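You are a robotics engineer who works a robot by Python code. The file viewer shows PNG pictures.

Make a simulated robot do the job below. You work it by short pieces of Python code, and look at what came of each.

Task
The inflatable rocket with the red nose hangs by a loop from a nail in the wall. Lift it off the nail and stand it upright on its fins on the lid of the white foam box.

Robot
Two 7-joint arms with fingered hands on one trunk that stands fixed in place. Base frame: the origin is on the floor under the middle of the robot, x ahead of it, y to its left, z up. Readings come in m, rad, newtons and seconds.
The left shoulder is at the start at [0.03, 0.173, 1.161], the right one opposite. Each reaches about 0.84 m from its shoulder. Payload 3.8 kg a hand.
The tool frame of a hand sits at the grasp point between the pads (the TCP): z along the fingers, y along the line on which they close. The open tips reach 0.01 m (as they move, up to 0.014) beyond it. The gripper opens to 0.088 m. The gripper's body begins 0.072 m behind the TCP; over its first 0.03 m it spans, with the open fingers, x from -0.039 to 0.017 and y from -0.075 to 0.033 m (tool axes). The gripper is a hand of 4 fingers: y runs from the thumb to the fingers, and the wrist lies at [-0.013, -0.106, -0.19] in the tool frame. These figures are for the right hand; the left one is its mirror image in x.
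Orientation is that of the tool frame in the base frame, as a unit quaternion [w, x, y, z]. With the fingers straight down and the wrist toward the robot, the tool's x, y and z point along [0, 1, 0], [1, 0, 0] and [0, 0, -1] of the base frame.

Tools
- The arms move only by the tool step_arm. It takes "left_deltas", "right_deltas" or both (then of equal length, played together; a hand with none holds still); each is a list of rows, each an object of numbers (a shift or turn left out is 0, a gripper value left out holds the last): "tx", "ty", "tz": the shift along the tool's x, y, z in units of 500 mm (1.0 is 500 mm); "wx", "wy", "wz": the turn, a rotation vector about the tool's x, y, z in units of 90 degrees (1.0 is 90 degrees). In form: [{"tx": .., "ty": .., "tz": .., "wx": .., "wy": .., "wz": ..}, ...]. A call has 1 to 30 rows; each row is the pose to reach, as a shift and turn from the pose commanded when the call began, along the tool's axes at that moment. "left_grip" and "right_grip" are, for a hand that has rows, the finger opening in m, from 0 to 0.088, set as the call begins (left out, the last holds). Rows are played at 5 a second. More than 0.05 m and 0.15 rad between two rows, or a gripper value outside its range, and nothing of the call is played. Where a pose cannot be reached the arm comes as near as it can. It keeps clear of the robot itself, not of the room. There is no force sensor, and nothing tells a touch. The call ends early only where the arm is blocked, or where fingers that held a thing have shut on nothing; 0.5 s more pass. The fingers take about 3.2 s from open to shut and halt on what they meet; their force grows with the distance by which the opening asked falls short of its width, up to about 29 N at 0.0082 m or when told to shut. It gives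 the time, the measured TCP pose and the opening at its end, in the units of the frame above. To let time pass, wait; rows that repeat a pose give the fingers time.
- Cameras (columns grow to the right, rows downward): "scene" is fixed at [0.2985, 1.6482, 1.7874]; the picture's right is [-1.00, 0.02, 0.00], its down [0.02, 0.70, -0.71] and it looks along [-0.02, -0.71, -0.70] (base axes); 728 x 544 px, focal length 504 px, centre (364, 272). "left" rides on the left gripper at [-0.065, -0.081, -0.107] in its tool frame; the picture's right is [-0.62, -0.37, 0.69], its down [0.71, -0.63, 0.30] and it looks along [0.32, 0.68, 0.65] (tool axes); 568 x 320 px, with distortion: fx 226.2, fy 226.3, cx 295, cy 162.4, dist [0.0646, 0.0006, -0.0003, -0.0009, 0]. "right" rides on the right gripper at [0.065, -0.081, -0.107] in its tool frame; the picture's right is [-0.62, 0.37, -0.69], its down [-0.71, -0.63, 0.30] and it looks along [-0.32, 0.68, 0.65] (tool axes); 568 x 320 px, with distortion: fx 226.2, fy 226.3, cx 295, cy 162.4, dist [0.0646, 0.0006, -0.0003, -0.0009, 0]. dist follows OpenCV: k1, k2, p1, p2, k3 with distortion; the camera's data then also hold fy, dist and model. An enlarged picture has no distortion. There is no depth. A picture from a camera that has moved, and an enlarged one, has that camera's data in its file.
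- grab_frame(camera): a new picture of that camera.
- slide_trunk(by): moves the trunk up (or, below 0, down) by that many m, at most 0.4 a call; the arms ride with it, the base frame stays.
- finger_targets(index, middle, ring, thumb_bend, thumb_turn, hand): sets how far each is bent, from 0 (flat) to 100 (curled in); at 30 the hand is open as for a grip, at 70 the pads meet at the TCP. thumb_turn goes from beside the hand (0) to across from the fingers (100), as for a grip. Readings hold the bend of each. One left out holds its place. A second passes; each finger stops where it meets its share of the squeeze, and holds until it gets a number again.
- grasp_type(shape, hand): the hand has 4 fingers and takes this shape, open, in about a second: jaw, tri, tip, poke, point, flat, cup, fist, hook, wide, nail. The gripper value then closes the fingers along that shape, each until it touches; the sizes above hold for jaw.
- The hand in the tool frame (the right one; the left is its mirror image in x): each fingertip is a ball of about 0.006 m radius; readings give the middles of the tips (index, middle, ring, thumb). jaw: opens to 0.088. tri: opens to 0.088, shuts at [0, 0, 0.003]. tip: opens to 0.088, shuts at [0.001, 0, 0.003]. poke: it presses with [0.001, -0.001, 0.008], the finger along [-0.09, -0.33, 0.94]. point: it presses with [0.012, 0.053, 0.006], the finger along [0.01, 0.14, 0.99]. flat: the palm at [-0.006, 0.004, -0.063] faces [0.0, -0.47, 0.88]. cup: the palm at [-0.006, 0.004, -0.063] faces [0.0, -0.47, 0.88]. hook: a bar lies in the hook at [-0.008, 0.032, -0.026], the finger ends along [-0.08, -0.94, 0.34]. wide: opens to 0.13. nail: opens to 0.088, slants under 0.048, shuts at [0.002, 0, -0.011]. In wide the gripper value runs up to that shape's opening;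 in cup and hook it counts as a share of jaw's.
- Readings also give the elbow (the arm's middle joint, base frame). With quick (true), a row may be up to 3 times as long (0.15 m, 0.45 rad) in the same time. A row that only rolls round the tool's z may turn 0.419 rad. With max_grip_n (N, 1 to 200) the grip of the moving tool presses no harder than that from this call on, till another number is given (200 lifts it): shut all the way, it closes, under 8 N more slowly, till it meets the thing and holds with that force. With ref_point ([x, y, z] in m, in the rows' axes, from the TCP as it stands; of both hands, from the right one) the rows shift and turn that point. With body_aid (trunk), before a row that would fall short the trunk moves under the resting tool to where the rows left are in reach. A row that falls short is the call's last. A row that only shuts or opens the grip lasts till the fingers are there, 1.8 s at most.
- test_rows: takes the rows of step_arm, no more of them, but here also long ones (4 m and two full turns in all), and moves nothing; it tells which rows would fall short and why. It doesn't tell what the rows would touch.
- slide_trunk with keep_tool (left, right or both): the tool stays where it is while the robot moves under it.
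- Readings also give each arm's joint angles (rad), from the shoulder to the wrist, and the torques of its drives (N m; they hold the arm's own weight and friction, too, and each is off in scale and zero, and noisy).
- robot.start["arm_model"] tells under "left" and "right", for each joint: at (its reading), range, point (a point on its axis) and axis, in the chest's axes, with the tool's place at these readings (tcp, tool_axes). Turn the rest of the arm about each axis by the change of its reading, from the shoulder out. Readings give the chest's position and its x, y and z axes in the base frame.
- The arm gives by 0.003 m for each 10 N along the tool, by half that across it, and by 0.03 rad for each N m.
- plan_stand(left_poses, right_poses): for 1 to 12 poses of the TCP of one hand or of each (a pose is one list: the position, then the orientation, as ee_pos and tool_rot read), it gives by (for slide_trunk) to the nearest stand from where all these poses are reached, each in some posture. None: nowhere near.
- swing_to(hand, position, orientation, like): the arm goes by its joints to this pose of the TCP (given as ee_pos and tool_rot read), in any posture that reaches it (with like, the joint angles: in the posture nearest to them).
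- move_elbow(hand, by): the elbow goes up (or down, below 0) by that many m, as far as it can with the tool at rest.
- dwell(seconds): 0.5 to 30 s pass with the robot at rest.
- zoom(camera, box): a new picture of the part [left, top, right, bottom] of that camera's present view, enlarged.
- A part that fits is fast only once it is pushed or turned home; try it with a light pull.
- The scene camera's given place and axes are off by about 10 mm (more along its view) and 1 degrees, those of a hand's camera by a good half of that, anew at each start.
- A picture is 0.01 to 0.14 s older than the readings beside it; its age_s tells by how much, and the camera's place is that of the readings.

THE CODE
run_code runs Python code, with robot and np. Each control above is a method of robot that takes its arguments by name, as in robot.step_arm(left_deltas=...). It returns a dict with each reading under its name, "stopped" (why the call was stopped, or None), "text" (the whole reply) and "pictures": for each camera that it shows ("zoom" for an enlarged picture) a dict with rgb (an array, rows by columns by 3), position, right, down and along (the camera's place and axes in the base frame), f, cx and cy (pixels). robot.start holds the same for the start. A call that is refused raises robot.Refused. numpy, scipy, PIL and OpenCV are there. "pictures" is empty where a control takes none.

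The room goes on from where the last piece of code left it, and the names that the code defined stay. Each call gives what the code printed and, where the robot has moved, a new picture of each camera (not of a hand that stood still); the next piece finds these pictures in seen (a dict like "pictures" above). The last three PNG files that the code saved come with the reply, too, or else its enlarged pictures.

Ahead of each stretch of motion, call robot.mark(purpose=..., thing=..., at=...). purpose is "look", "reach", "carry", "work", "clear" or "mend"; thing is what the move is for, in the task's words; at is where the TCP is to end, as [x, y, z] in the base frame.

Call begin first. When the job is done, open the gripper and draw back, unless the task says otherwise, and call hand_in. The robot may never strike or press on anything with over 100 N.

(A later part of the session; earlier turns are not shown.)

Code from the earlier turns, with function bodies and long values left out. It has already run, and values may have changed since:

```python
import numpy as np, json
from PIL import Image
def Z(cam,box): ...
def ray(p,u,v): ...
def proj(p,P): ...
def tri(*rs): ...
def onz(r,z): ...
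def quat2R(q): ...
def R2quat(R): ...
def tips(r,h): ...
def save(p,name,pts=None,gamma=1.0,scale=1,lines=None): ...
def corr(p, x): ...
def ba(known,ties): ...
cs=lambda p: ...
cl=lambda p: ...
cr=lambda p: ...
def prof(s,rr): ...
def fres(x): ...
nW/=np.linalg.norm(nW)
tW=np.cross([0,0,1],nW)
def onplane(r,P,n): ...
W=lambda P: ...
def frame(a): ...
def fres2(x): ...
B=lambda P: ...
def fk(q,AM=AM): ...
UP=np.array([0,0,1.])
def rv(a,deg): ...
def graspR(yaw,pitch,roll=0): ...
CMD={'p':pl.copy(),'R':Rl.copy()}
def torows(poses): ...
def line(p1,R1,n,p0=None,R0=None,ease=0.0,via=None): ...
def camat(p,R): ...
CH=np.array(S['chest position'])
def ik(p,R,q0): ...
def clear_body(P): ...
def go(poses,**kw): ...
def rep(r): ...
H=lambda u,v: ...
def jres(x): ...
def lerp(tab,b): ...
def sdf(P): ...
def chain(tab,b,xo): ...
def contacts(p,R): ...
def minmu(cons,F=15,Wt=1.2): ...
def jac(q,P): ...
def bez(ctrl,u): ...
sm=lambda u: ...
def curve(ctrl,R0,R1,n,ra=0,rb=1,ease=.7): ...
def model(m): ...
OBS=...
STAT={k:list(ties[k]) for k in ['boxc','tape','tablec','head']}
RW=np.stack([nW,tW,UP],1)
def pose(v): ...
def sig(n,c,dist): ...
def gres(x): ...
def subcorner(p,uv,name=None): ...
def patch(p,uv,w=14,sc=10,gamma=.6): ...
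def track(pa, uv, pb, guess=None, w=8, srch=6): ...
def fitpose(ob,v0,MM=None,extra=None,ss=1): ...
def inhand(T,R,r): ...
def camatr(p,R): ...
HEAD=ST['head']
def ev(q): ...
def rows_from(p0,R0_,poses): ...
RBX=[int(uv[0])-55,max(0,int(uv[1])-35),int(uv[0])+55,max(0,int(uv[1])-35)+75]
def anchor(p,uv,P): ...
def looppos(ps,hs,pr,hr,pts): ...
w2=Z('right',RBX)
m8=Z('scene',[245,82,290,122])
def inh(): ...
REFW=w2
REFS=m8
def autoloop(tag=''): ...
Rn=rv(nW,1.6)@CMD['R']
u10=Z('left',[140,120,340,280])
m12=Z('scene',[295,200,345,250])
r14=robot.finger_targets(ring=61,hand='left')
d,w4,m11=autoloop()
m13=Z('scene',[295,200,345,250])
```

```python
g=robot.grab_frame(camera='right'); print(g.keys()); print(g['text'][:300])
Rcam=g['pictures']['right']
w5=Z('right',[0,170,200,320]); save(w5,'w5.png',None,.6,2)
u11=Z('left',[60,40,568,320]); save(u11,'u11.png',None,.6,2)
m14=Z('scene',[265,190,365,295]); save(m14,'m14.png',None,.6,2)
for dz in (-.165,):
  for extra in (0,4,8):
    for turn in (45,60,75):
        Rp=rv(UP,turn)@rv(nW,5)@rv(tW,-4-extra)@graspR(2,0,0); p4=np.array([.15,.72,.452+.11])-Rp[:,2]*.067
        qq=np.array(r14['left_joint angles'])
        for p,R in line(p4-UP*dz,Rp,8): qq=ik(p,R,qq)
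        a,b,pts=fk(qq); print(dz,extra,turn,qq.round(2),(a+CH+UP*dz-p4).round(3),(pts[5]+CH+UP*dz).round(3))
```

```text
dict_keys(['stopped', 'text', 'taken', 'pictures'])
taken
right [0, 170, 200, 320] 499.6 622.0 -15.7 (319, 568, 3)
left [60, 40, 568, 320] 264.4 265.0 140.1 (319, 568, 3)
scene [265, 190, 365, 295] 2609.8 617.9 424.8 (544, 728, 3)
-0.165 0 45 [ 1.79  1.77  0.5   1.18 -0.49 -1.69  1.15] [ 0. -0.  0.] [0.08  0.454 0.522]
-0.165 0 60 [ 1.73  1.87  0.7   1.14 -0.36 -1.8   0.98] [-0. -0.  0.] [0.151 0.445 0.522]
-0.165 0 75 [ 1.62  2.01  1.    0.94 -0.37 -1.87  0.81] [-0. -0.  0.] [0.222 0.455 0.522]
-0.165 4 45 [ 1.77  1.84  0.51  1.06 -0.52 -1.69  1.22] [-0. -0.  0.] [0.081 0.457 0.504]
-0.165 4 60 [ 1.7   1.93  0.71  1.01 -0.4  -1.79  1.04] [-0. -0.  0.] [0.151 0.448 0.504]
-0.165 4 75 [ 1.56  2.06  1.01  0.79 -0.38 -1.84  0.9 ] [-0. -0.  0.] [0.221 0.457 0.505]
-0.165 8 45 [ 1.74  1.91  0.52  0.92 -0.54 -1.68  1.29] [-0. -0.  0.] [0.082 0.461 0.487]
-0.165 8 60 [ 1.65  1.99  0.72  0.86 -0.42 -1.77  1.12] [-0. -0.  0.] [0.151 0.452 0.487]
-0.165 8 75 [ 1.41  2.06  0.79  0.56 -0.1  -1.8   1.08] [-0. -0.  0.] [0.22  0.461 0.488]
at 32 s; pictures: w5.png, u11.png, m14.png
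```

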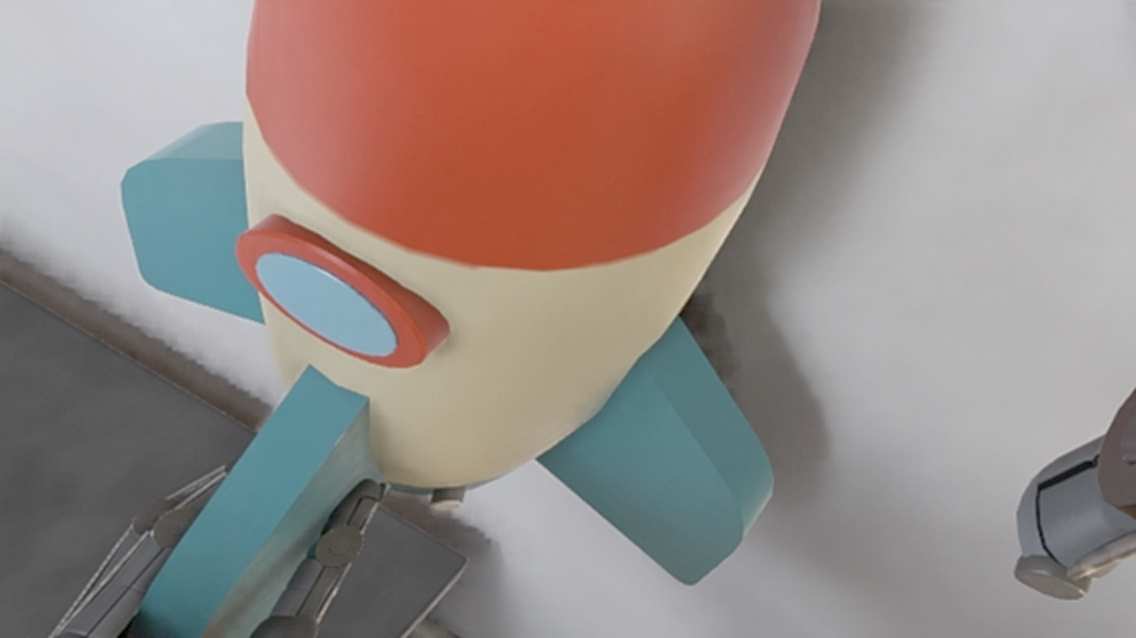

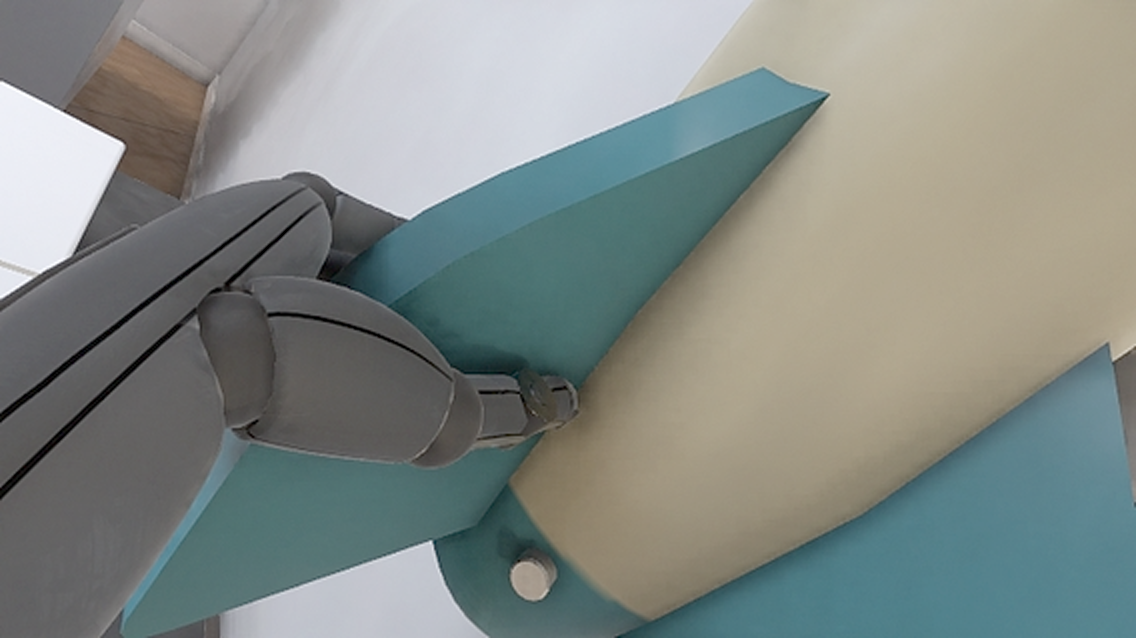

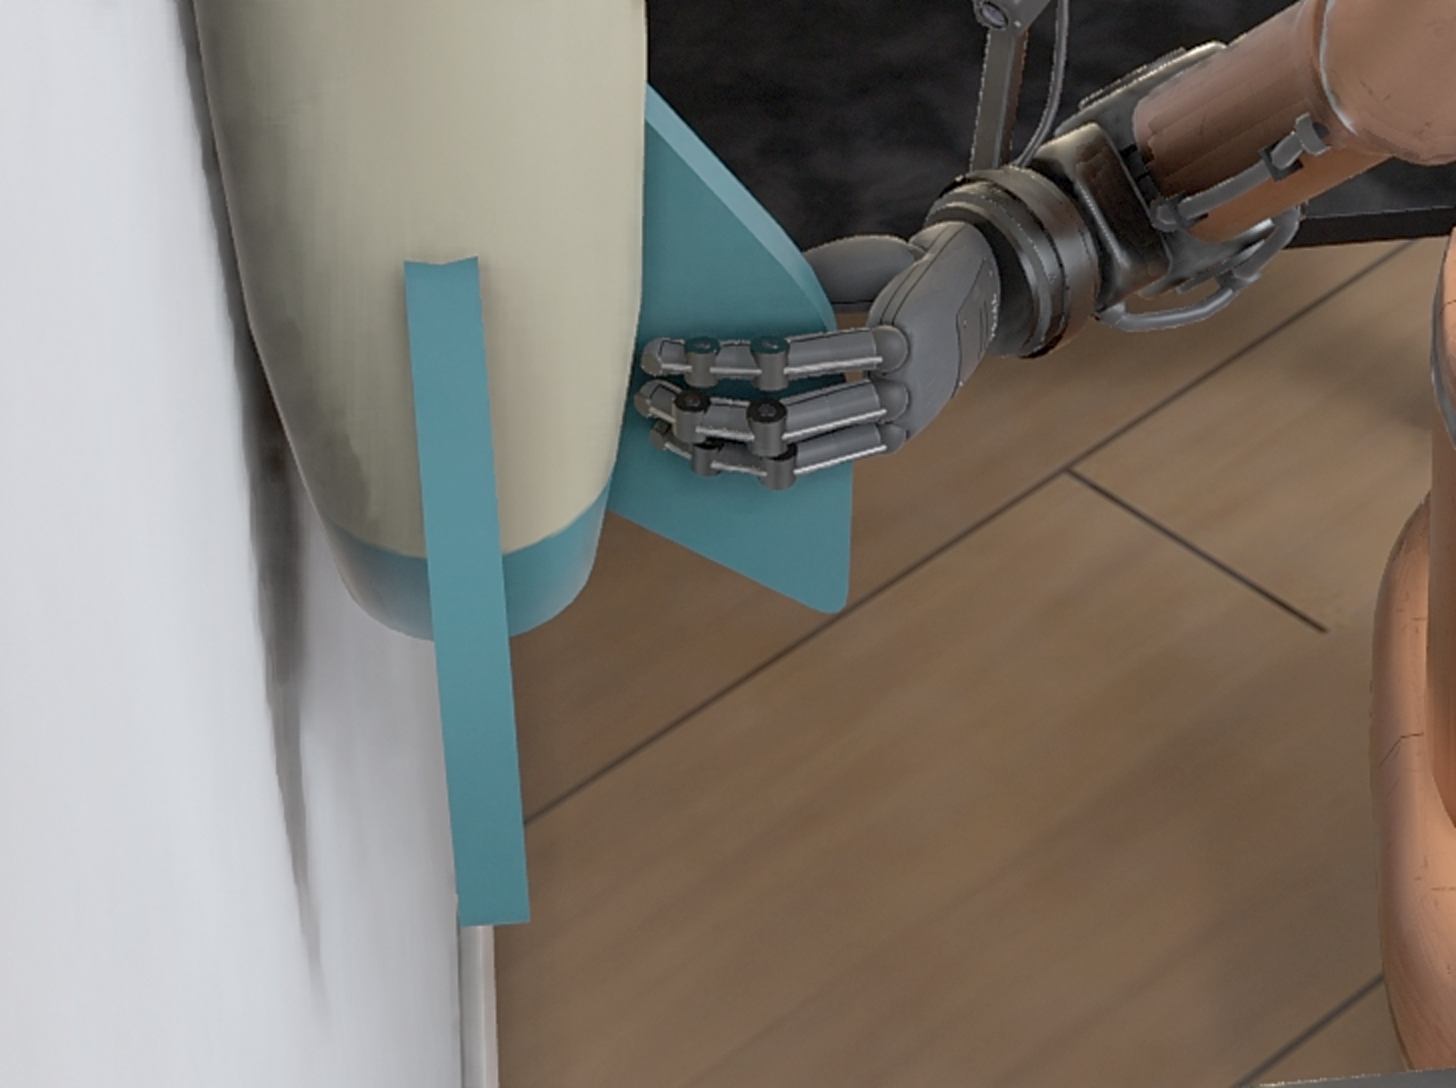

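```python
OBS.append([('ftL','l',u11,H(763,67)),('ftR','l',u11,H(830,94)),('valve','l',u11,H(529,579)),('rtF','l',u11,H(1109,342)),
 ('ltB','s',m14,H(404,261)),('ltF','s',m14,H(478,256)),('lfB','s',m14,H(460,926)),('lfF','s',m14,H(529,922)),('ffL','s',m14,H(842,609)),
 ('ftL','r',w5,H(311,365)),('ftR','r',w5,H(369,398)),('port','r',w5,H(326,304)),('rfF','r',w5,H(691,586)),('lfF','r',w5,H(141,277)),('valve','r',w5,H(445,505)),
 ('tip','s',m11,(513,358)),('tip','r',w4,(874-728,273))])
STAT['tablec']+=[('r',w5,H(468,558))]; STAT['head']+=[('r',w2,H(594,316))]
Rn=rv(nW,.5)@rv(tW,-.6)@CMD['R']
poses=line(CMD['p']-nW*.004-tW*.004,Rn,5,ease=.8)
t=robot.test_rows(left_deltas=torows(poses))['text'].split('\n')[0]; print(t); assert t.startswith('every')
r15=go(poses)
d,w6,m15=autoloop(); u8,_=inh()
```

```text
every row is in reach
stopped None t 33.3 pos [0.4637 0.3118 0.7296] err [ 0.0005 -0.0005 -0.0004] [-0.3   0.04 -0.09]
  left_gripper_width 0.0152
  left_bend [55.0, 56.0, 59.0, 72.0, 100.0]
  left_fingertips [[-0.0077, 0.0198, 0.0052], [0.0097, 0.0192, 0.0066], [0.0226, 0.0184, 0.0011], [-0.0008, -0.0104, 0.0043]]
  left_joint angles [1.07, 2.039, 0.52, 1.279, -0.691, -1.855, 0.791]
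  left_joint torques [-2.37, -8.5, 3.36, 1.24, -0.71, -0.81, 0.03]
  left_elbow [0.1793, 0.3327, 0.9175]
  chest position [0.0005, 0.0005, 1.1618]
tip [-36.9   2.4 -27.8] => kink mid [ 7.4  3.4 -6. ] miss 0.26 [0.91 1.   1.  ]
in-hand shift px [([-6.1, 3.3], 0.99), ([-7.1, -0.1], 0.99), ([2.4, 3.1], 0.91), ([-12.0, 3.1], 0.43)]
at 33 s; pictures: scene, left, loop.png
```

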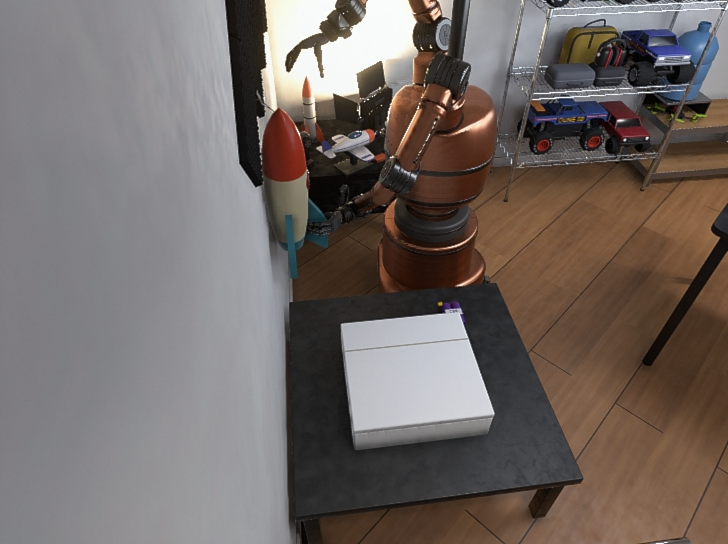

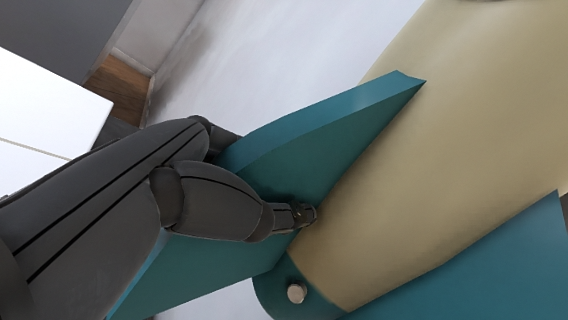

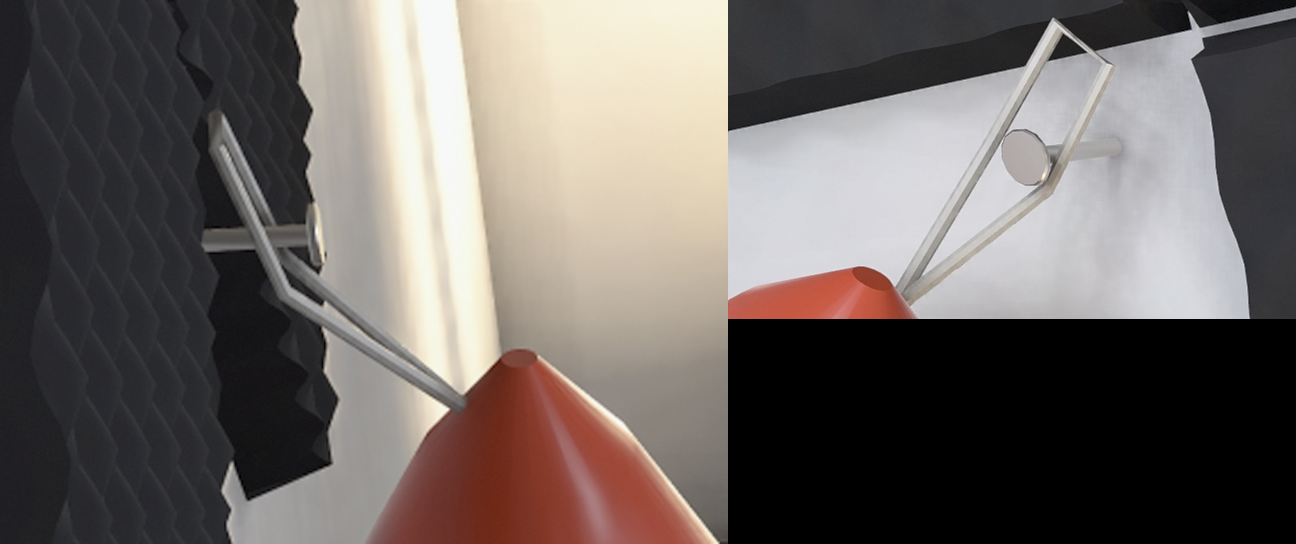

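```python
r16=robot.finger_targets(index=80,middle=62,hand='left'); rep(r16)
d,w6,m15=autoloop(); u8,_=inh()
m13=Z('scene',[295,200,345,250]); save(m13,'m13.png',None,0.55,2)
```

```text
stopped None t 34.2 pos [0.4636 0.312  0.7299] err [ 0.0004 -0.0003 -0.0001] [-0.29 -0.04 -0.08]
  left_gripper_width 0.0147
  left_bend [54.0, 56.0, 58.0, 72.0, 100.0]
  left_fingertips [[-0.0063, 0.0207, 0.0061], [0.0091, 0.0199, 0.0047], [0.0231, 0.0192, 0.0011], [-0.0007, -0.008, 0.0033]]
  left_joint angles [1.07, 2.04, 0.52, 1.278, -0.693, -1.857, 0.792]
  left_joint torques [-2.66, -7.56, 3.14, 0.71, -0.71, -0.78, 0.04]
  left_elbow [0.1793, 0.3327, 0.9175]
  chest position [0.0004, 0.0004, 1.1618]
tip [-35.7   2.  -27.8] => kink mid [ 8.6  3.  -6. ] miss 0.14 [0.76 0.99 0.95]
in-hand shift px [([-7.2, 2.9], 0.99), ([-8.6, -0.1], 0.99), ([-0.1, 0.4], 0.93), ([8.9, 6.4], 0.41)]
scene [295, 200, 345, 250] 5480.5 842.7 783.4 (544, 728, 3)
at 34 s; pictures: scene, loop.png, m13.png
```

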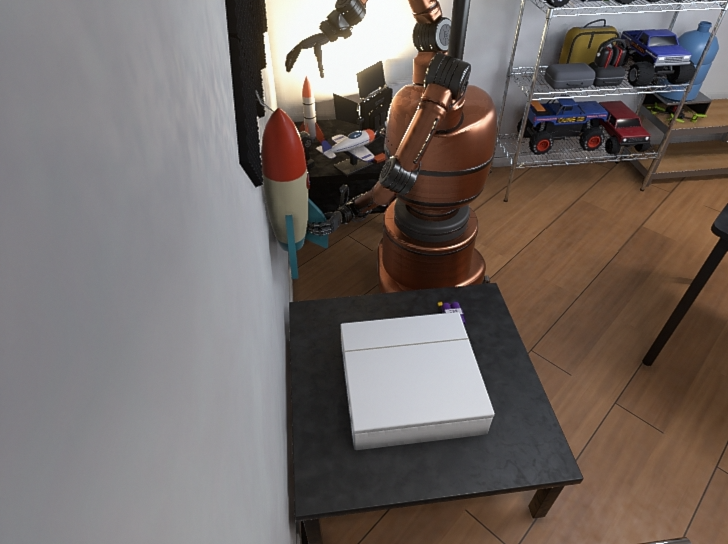

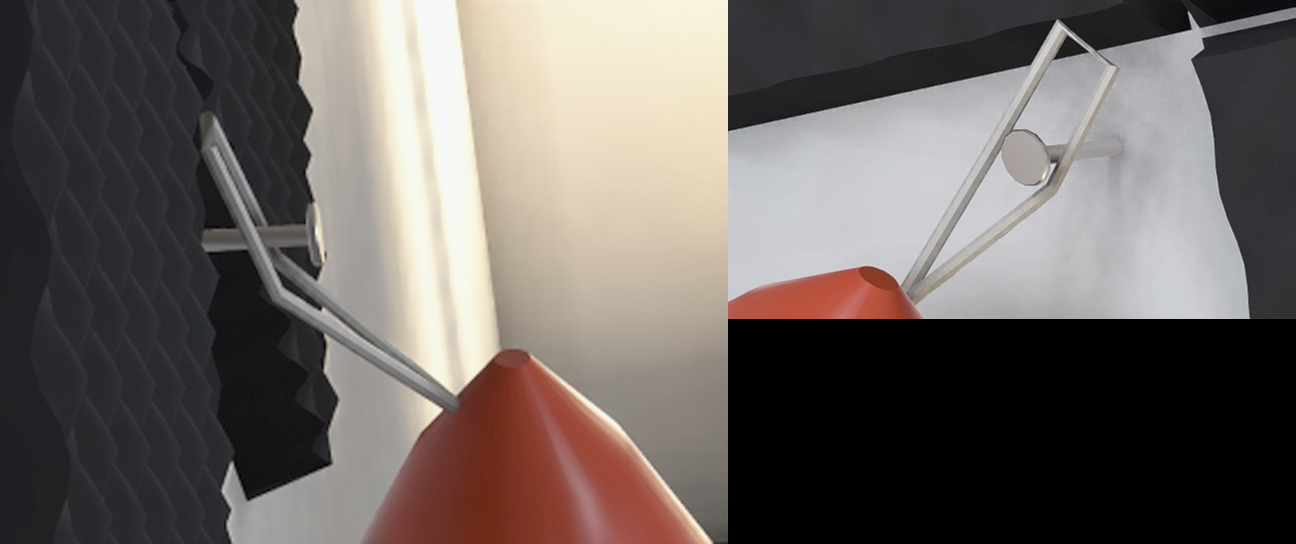

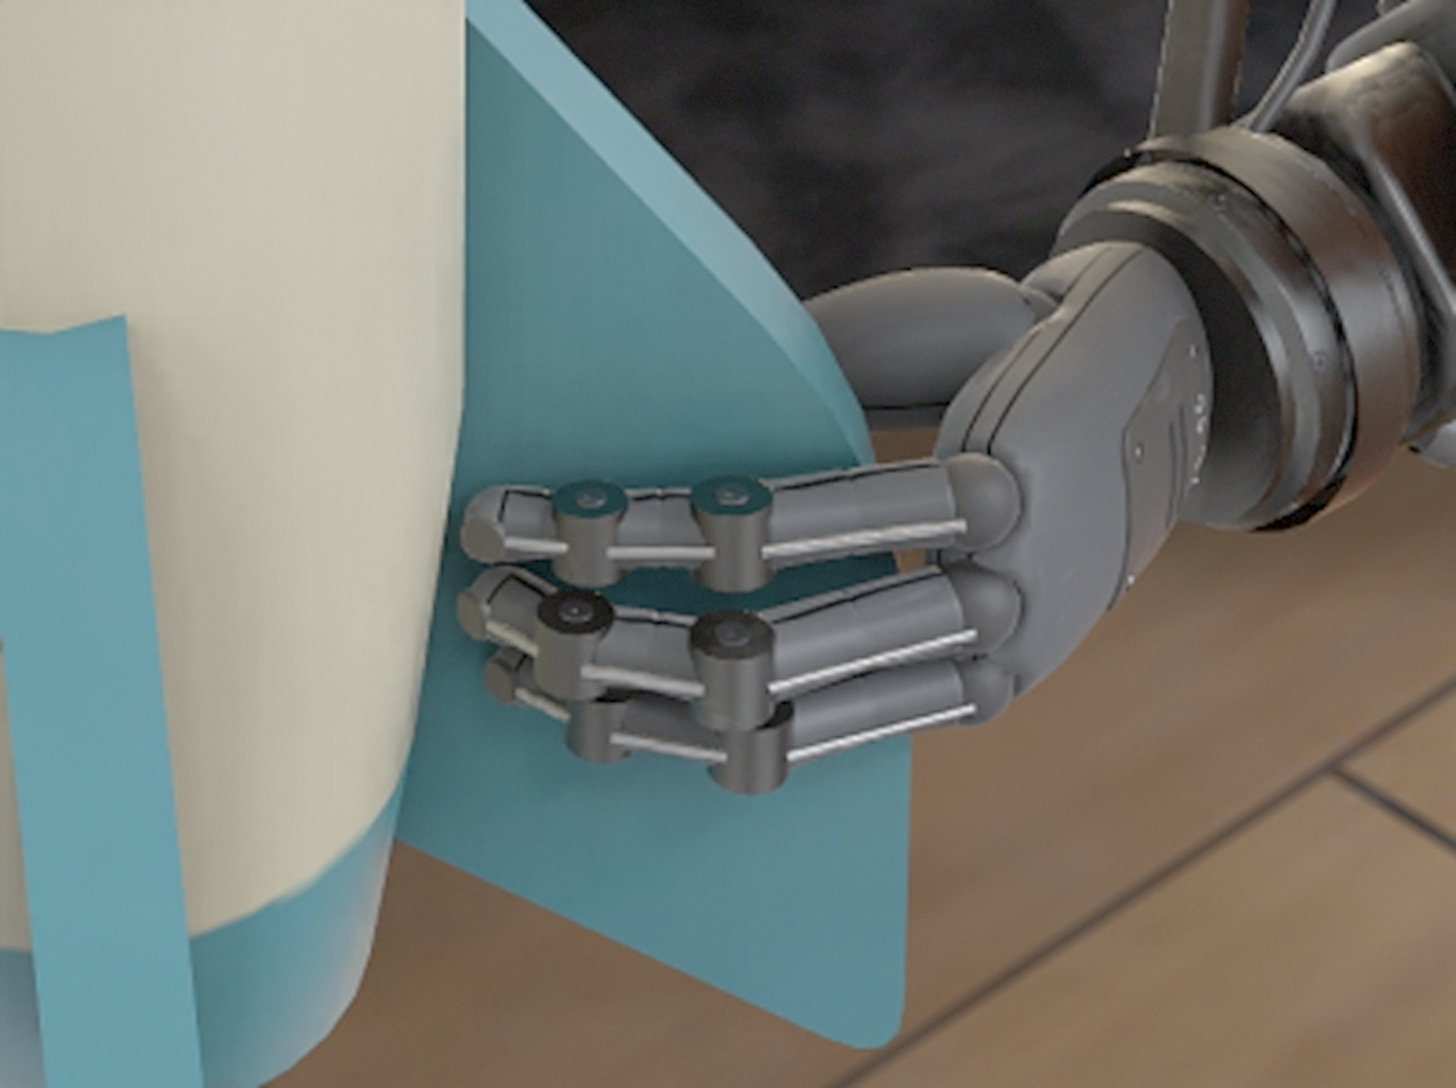

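```python
def autoloop(tag=''):
    w=robot.zoom(camera='right',box=RBX)['pictures']['zoom']; m=robot.zoom(camera='scene',box=[245,82,290,122])['pictures']['zoom']
    hr,s0=track(REFW,H(594,316),w,w=26,srch=15); tr_,s1=track(REFW,H(288,540),w,w=28,srch=70); ts,s2=track(REFS,H(1038,704),m,w=30,srch=90)
    a=anchor(cs(m),H(636,467),HEAD); b=anchor(cr(w),hr,HEAD); X,e=tri(ray(a,*ts),ray(b,*tr_))
    d=(X-HEAD)@RW*1000; sh=tr_-np.array(H(288,540)); out=[]
    for uv,dn in [((662,30),52.3),((768,116),52.6),((647,364),44.3)]:
        q,s=track(REFW,H(*uv),w,np.array(H(*uv))+sh,w=9,srch=12)
        out.append(((onplane(ray(b,*q),X+nW*dn/1000,nW)-HEAD)@RW*1000).round(1).tolist()+[round(s,2)])
    print('tip',d.round(1),'miss',round(e[0]*1000,2),np.round([s0,s1,s2],2),'c1,c2,k2',out)
    im=np.zeros((544,728+568,3),np.uint8); im[:,:728]=m['rgb']; im[:319,728:]=w['rgb']; Image.fromarray((255*(im/255.)**.7).astype(np.uint8)).save('loop%s.png'%tag)
    return d,w,m
d,w6,m15=autoloop()
w7=Z('right',[185,25,230,60]); save(w7,'w7.png',None,.8,2)
u12=Z('left',[140,120,340,280]); save(u12,'u12.png',None,0.55,2)
```

```text
tip [-35.7   2.  -27.8] miss 0.14 [0.76 0.99 0.95] c1,c2,k2 [[16.6, 11.8, 24.2, 0.99], [16.9, -2.8, 24.3, 0.97], [8.6, -4.7, -2.9, 0.78]]
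right [185, 25, 230, 60] 2126.5 1083.2 1254.8 (319, 568, 3)
left [140, 120, 340, 280] 458.0 390.5 85.3 (319, 568, 3)
at 34 s; pictures: loop.png, w7.png, u12.png
```

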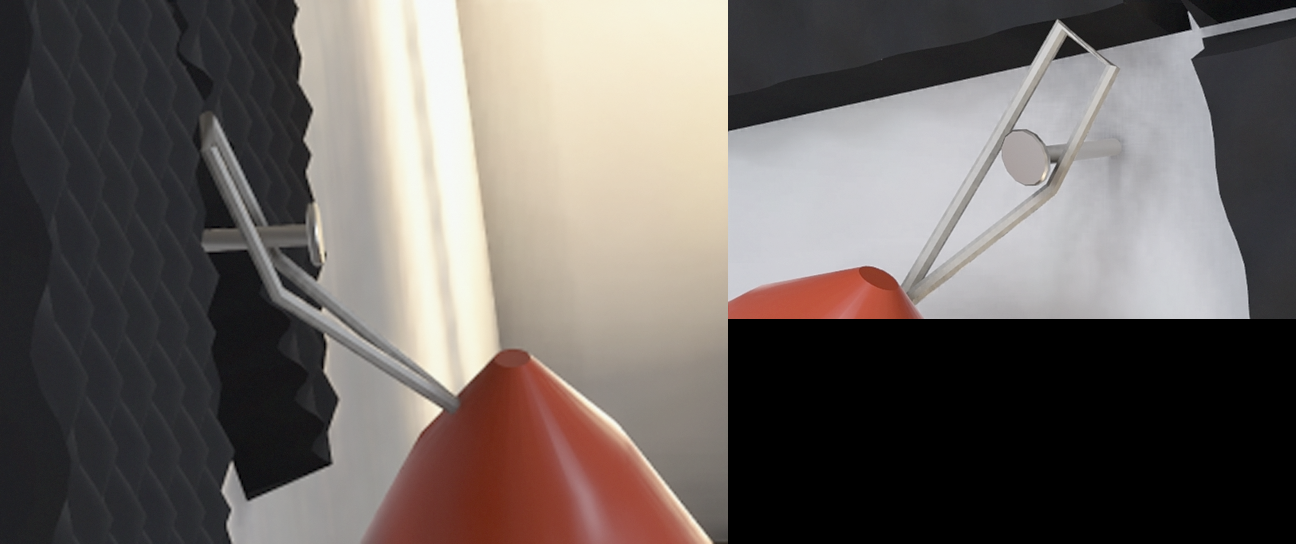

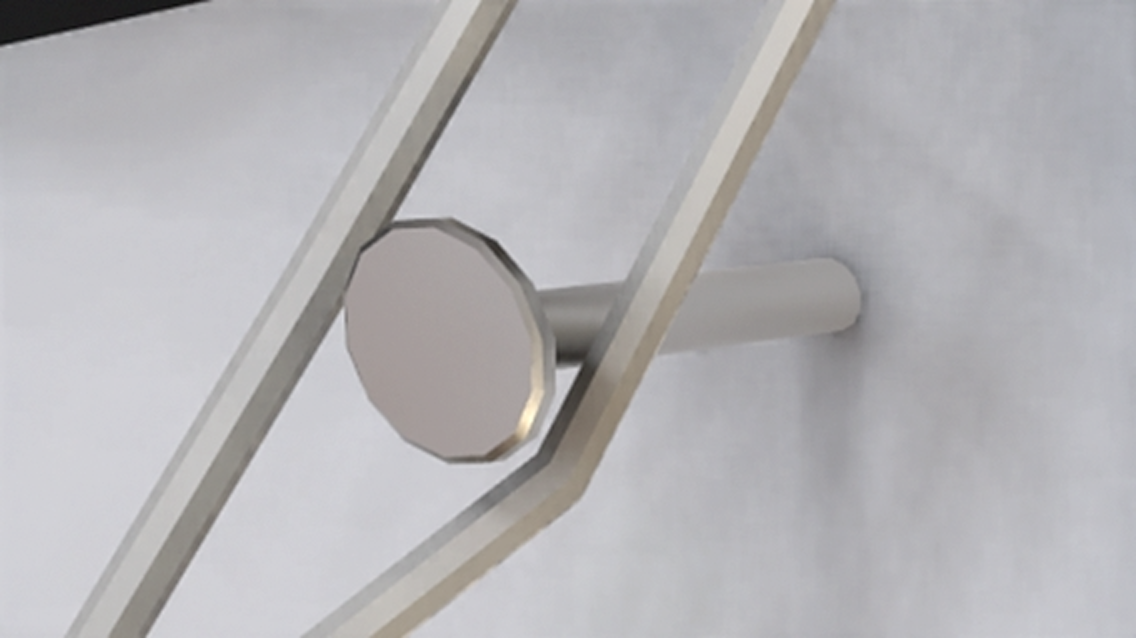

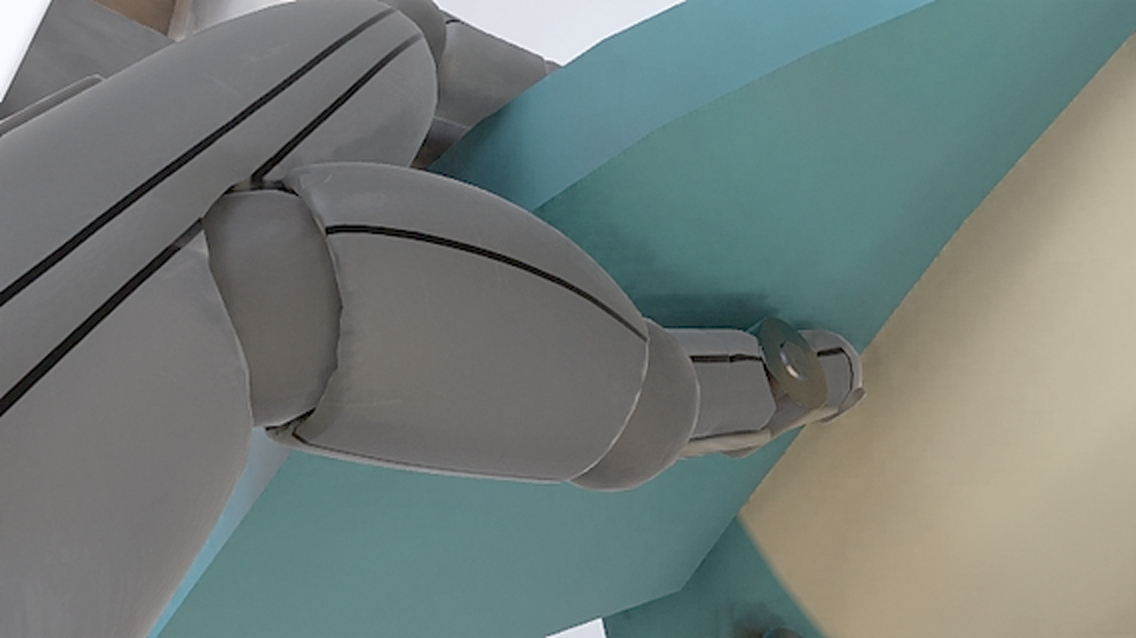

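```python
r17=robot.finger_targets(ring=58,hand='left'); rep(r17)
d,w6,m15=autoloop(); u8,_=inh()
m13=Z('scene',[295,200,345,250]); save(m13,'m13.png',None,0.55,2)
```

```text
stopped None t 35.1 pos [0.4636 0.312  0.7297] err [ 0.0004 -0.0003 -0.0003] [-0.37 -0.13 -0.02]
  left_gripper_width 0.0146
  left_bend [52.0, 55.0, 55.0, 73.0, 100.0]
  left_fingertips [[-0.0062, 0.0233, 0.0061], [0.0093, 0.0227, 0.0038], [0.0232, 0.0222, -0.0003], [-0.001, -0.0059, 0.0033]]
  left_joint angles [1.07, 2.04, 0.522, 1.279, -0.693, -1.855, 0.794]
  left_joint torques [-2.65, -8.3, 3.12, 1.11, -0.78, -0.8, -0.05]
  left_elbow [0.1793, 0.3327, 0.9175]
  chest position [0.0004, 0.0005, 1.1618]
tip [-35.6   1.4 -28.1] miss 0.13 [0.72 0.99 0.95] c1,c2,k2 [[16.7, 11.6, 23.9, 1.0], [17.0, -3.1, 23.9, 0.97], [8.7, -4.9, -3.9, 0.81]]
in-hand shift px [([-8.5, 2.1], 0.99), ([-10.2, -0.2], 0.99), ([-2.1, -3.8], 0.91), ([-3.9, 5.4], 0.53)]
scene [295, 200, 345, 250] 5480.5 842.7 783.4 (544, 728, 3)
at 35 s; pictures: scene, loop.png, m13.png
```

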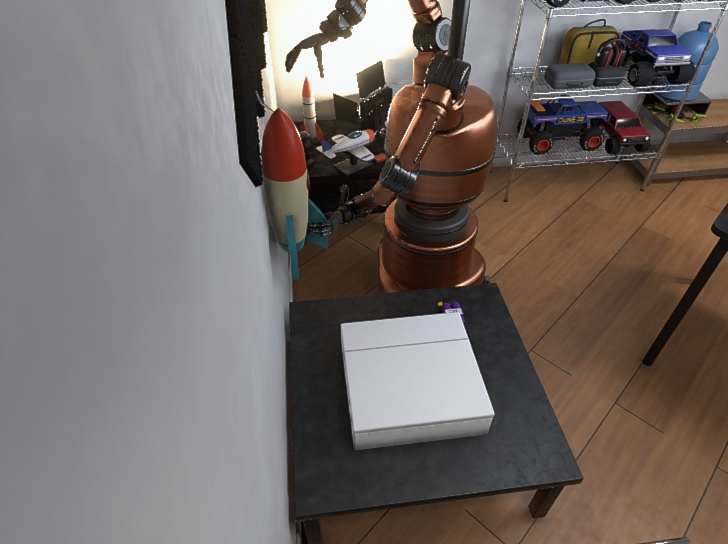

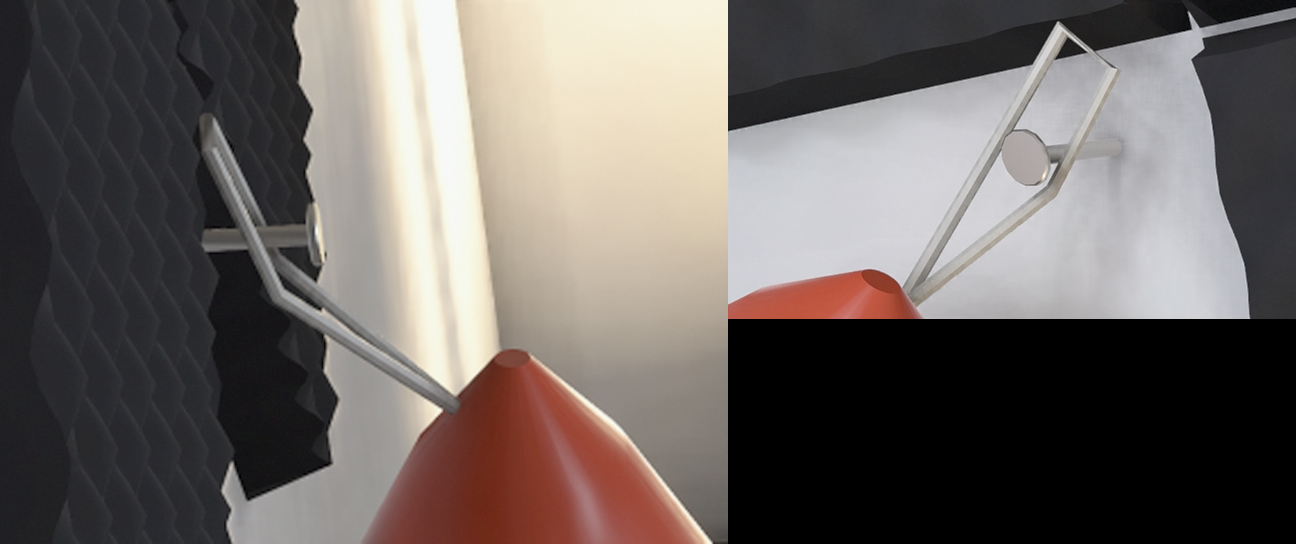

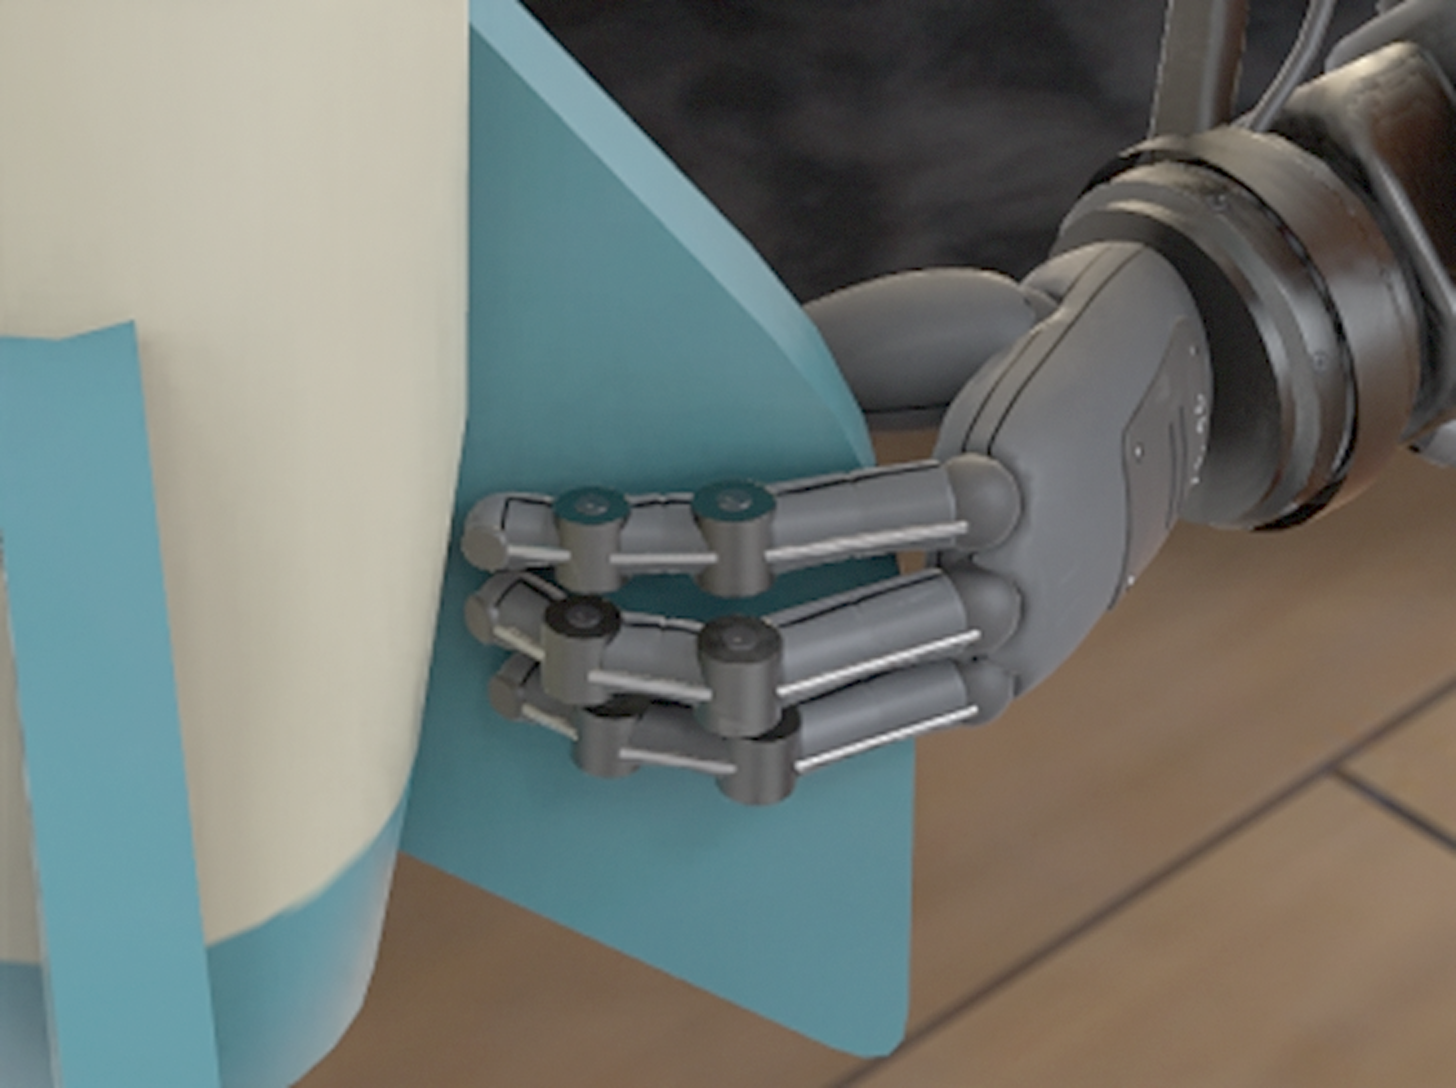

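```python
poses=line(CMD['p']-tW*.004+UP*.001,CMD['R'],3,ease=.8)
r18=go(poses)
d,w6,m15=autoloop(); u8,_=inh()
```

```text
stopped None t 36.2 pos [0.4633 0.3081 0.73  ] err [-0.0003 -0.0002 -0.001 ] [-0.38  0.03 -0.01]
  left_gripper_width 0.0146
  left_bend [52.0, 55.0, 55.0, 73.0, 100.0]
  left_fingertips [[-0.0062, 0.0233, 0.0061], [0.0093, 0.0227, 0.0038], [0.0238, 0.0226, 0.0008], [-0.001, -0.0059, 0.0033]]
  left_joint angles [1.065, 2.042, 0.524, 1.285, -0.691, -1.864, 0.785]
  left_joint torques [-2.72, -7.91, 3.18, 1.06, -0.78, -0.8, -0.05]
  left_elbow [0.1769, 0.3322, 0.9217]
  chest position [0.0004, 0.0005, 1.1618]
tip [-35.7   0.2 -26.8] miss 0.11 [0.69 0.99 0.96] c1,c2,k2 [[16.6, 10.9, 25.1, 0.99], [16.9, -3.9, 25.3, 0.97], [8.6, -5.8, -3.0, 0.76]]
in-hand shift px [([-9.8, 1.6], 0.99), ([-11.6, -1.1], 0.99), ([-1.5, -3.8], 0.92), ([-5.9, 7.8], 0.52)]
at 36 s; pictures: scene, left, loop.png
```

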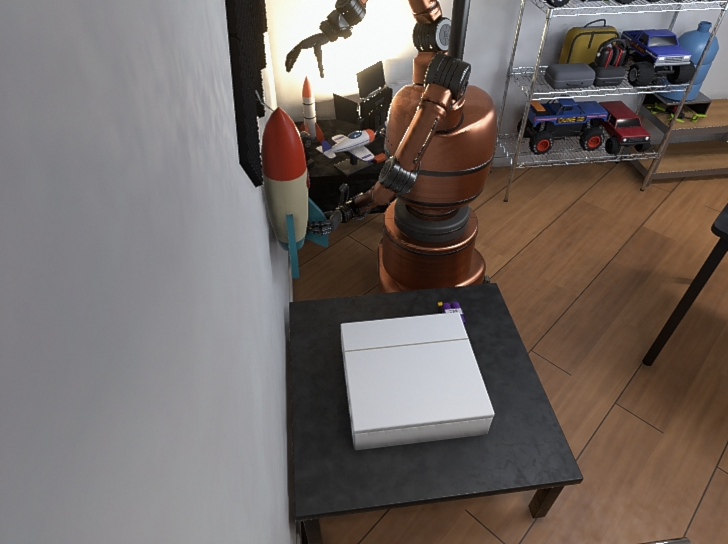

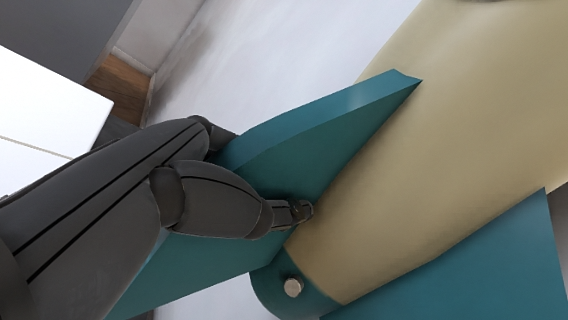

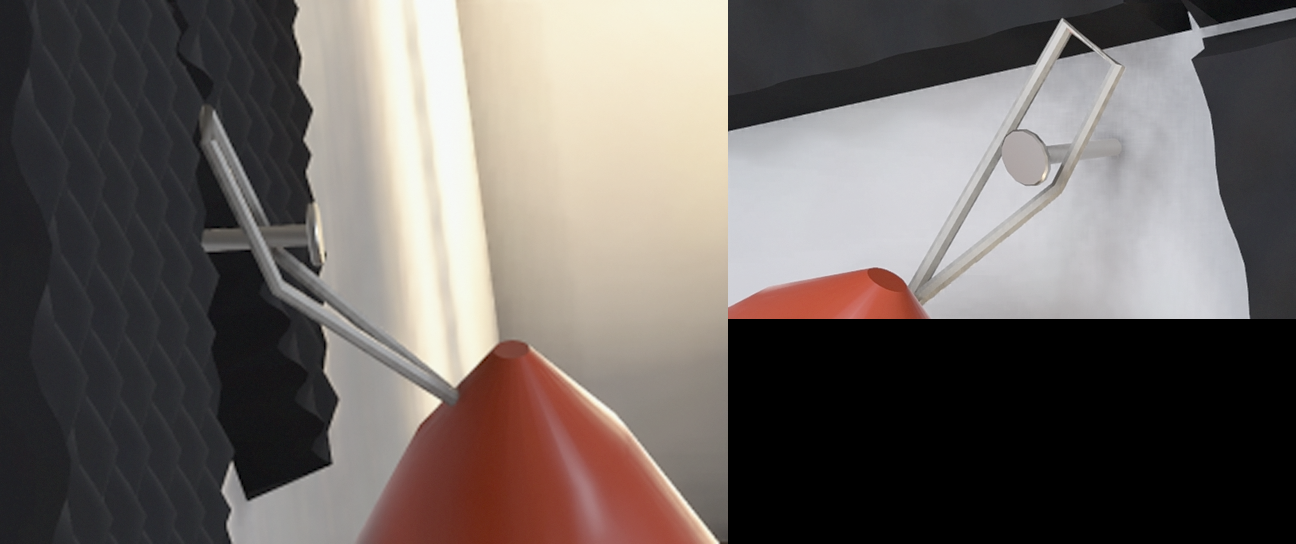

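```python
r19=robot.dwell(seconds=1.0); rep(r19)
d,w6,m15=autoloop(); u8,_=inh()
m16=Z('scene',[250,150,300,215]); save(m16,'m16.png',None,0.55,2)
```

```text
stopped None t 37.2 pos [0.4656 0.3083 0.7303] err [ 0.002   0.     -0.0007] [-0.38  0.03 -0.01]
  left_gripper_width 0.0146
  left_bend [52.0, 55.0, 55.0, 73.0, 100.0]
  left_fingertips [[-0.0062, 0.0233, 0.0061], [0.0093, 0.0227, 0.0038], [0.0238, 0.0226, 0.0008], [-0.001, -0.0059, 0.0033]]
  left_joint angles [1.065, 2.044, 0.524, 1.281, -0.691, -1.862, 0.787]
  left_joint torques [-2.65, -8.03, 3.11, 0.99, -0.76, -0.8, -0.06]
  left_elbow [0.1769, 0.3322, 0.9217]
  chest position [0.0004, 0.0005, 1.1618]
tip [-35.6   0.  -27.4] miss 0.13 [0.7  0.99 0.95] c1,c2,k2 [[16.7, 10.7, 24.5, 1.0], [17.0, -4.0, 24.7, 0.96], [8.7, -5.9, -3.2, 0.78]]
in-hand shift px [([-9.6, 1.6], 0.99), ([-11.5, -1.1], 0.99), ([-1.5, -3.9], 0.92), ([-5.8, 7.6], 0.54)]
scene [250, 150, 300, 215] 4215.8 1108.9 1021.0 (544, 728, 3)
at 37 s; pictures: scene, loop.png, m16.png
```

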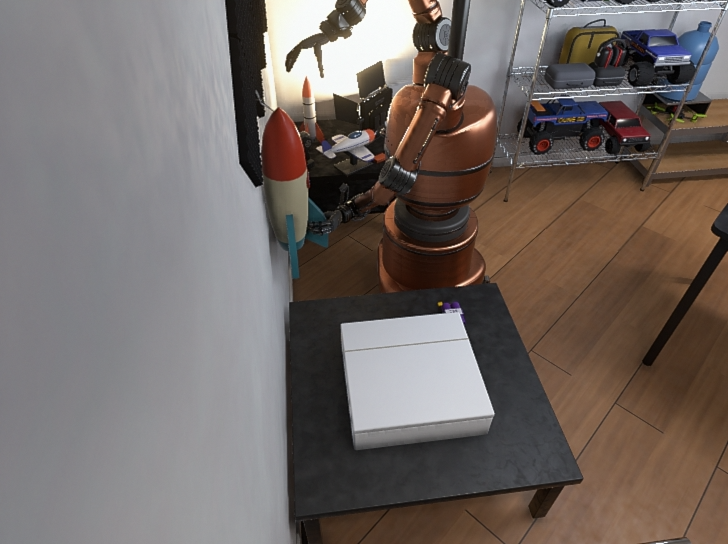

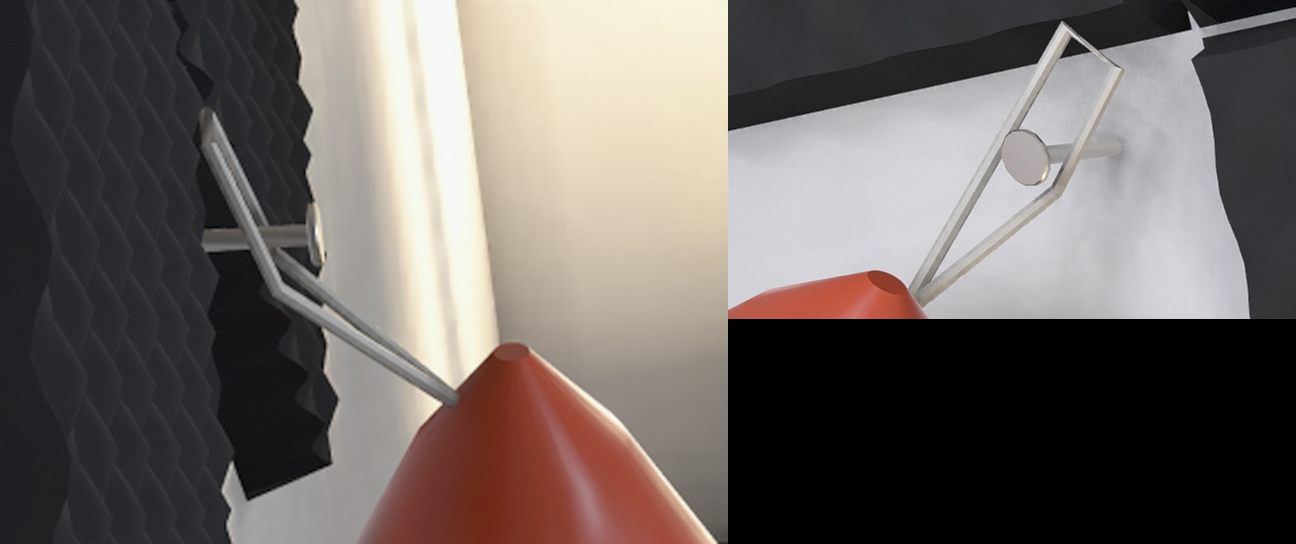

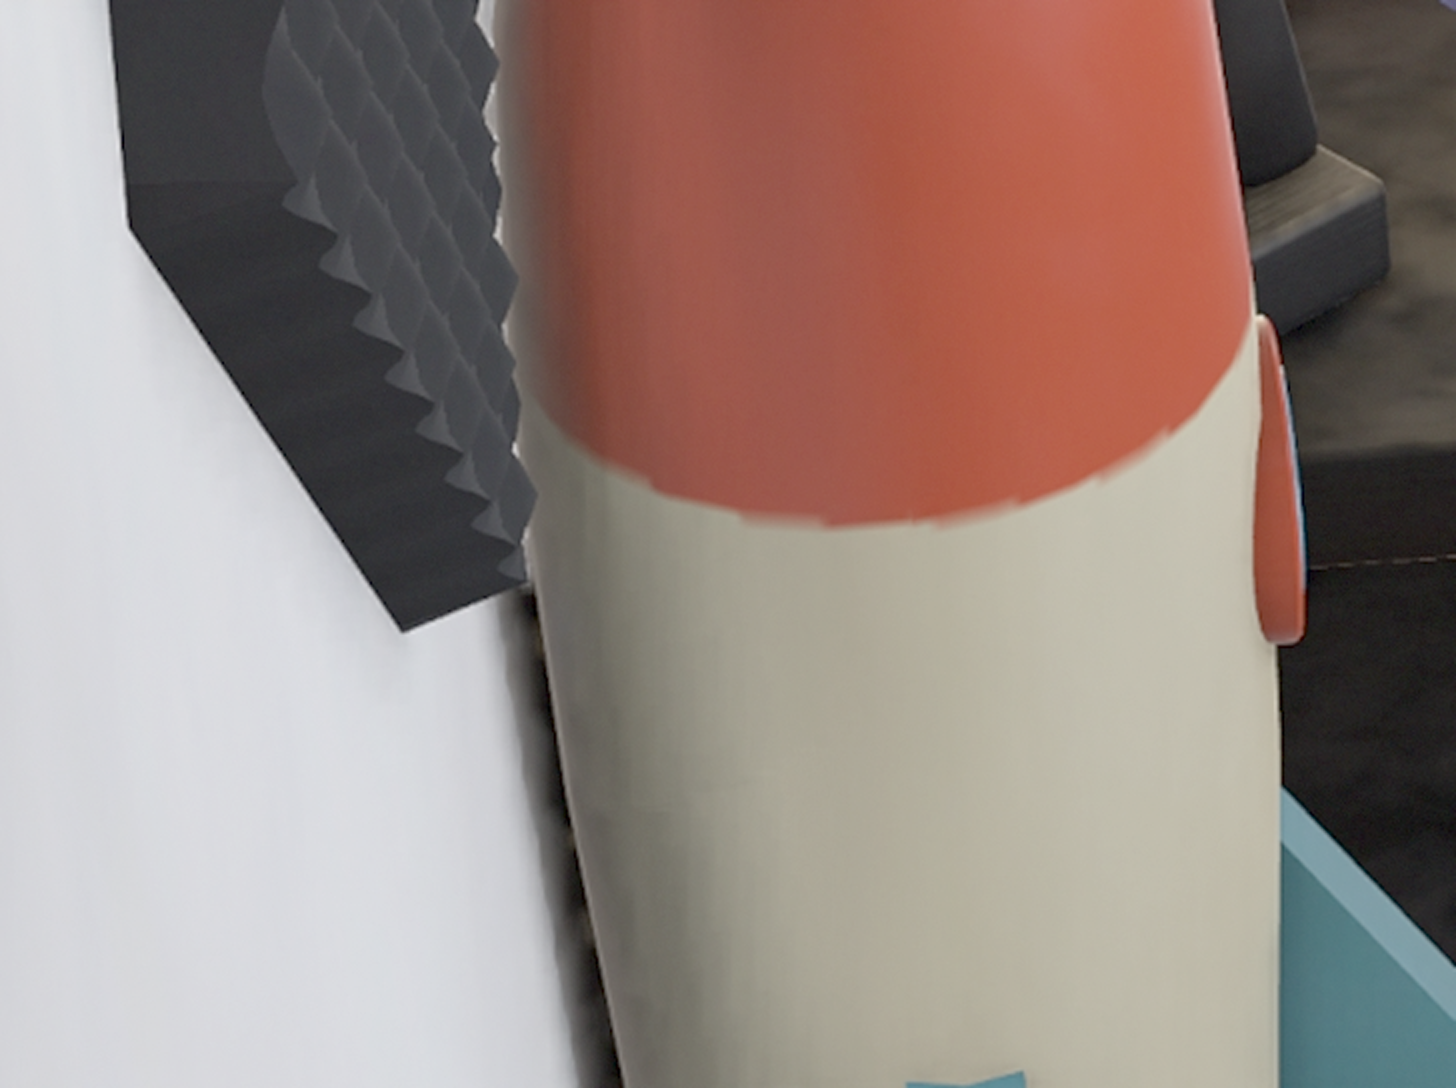

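```python
poses=line(CMD['p']-tW*.002-nW*.005,CMD['R'],3,ease=.8)
r20=go(poses)
d,w6,m15=autoloop(); u8,_=inh()
```

```text
stopped None t 37.9 pos [0.4584 0.305  0.7311] err [-0.0004 -0.0007  0.0001] [-0.38  0.03 -0.01]
  left_gripper_width 0.0146
  left_bend [52.0, 55.0, 55.0, 73.0, 100.0]
  left_fingertips [[-0.0062, 0.0233, 0.0061], [0.0093, 0.0227, 0.0038], [0.0238, 0.0226, 0.0008], [-0.001, -0.0059, 0.0033]]
  left_joint angles [1.07, 2.044, 0.517, 1.299, -0.695, -1.878, 0.78]
  left_joint torques [-2.47, -7.54, 3.07, 1.22, -0.81, -0.85, -0.05]
  left_elbow [0.178, 0.3284, 0.9159]
  chest position [0.0004, 0.0005, 1.1618]
tip [-36.1  -0.7 -27.2] miss 0.13 [0.68 0.99 0.98] c1,c2,k2 [[16.2, 10.0, 24.3, 1.0], [16.5, -4.7, 24.5, 0.95], [8.2, -6.6, -3.4, 0.74]]
in-hand shift px [([-9.6, 2.8], 0.99), ([-11.5, -0.1], 0.99), ([-1.9, -3.5], 0.89), ([-5.4, 7.0], 0.48)]
at 38 s; pictures: scene, left, loop.png
```

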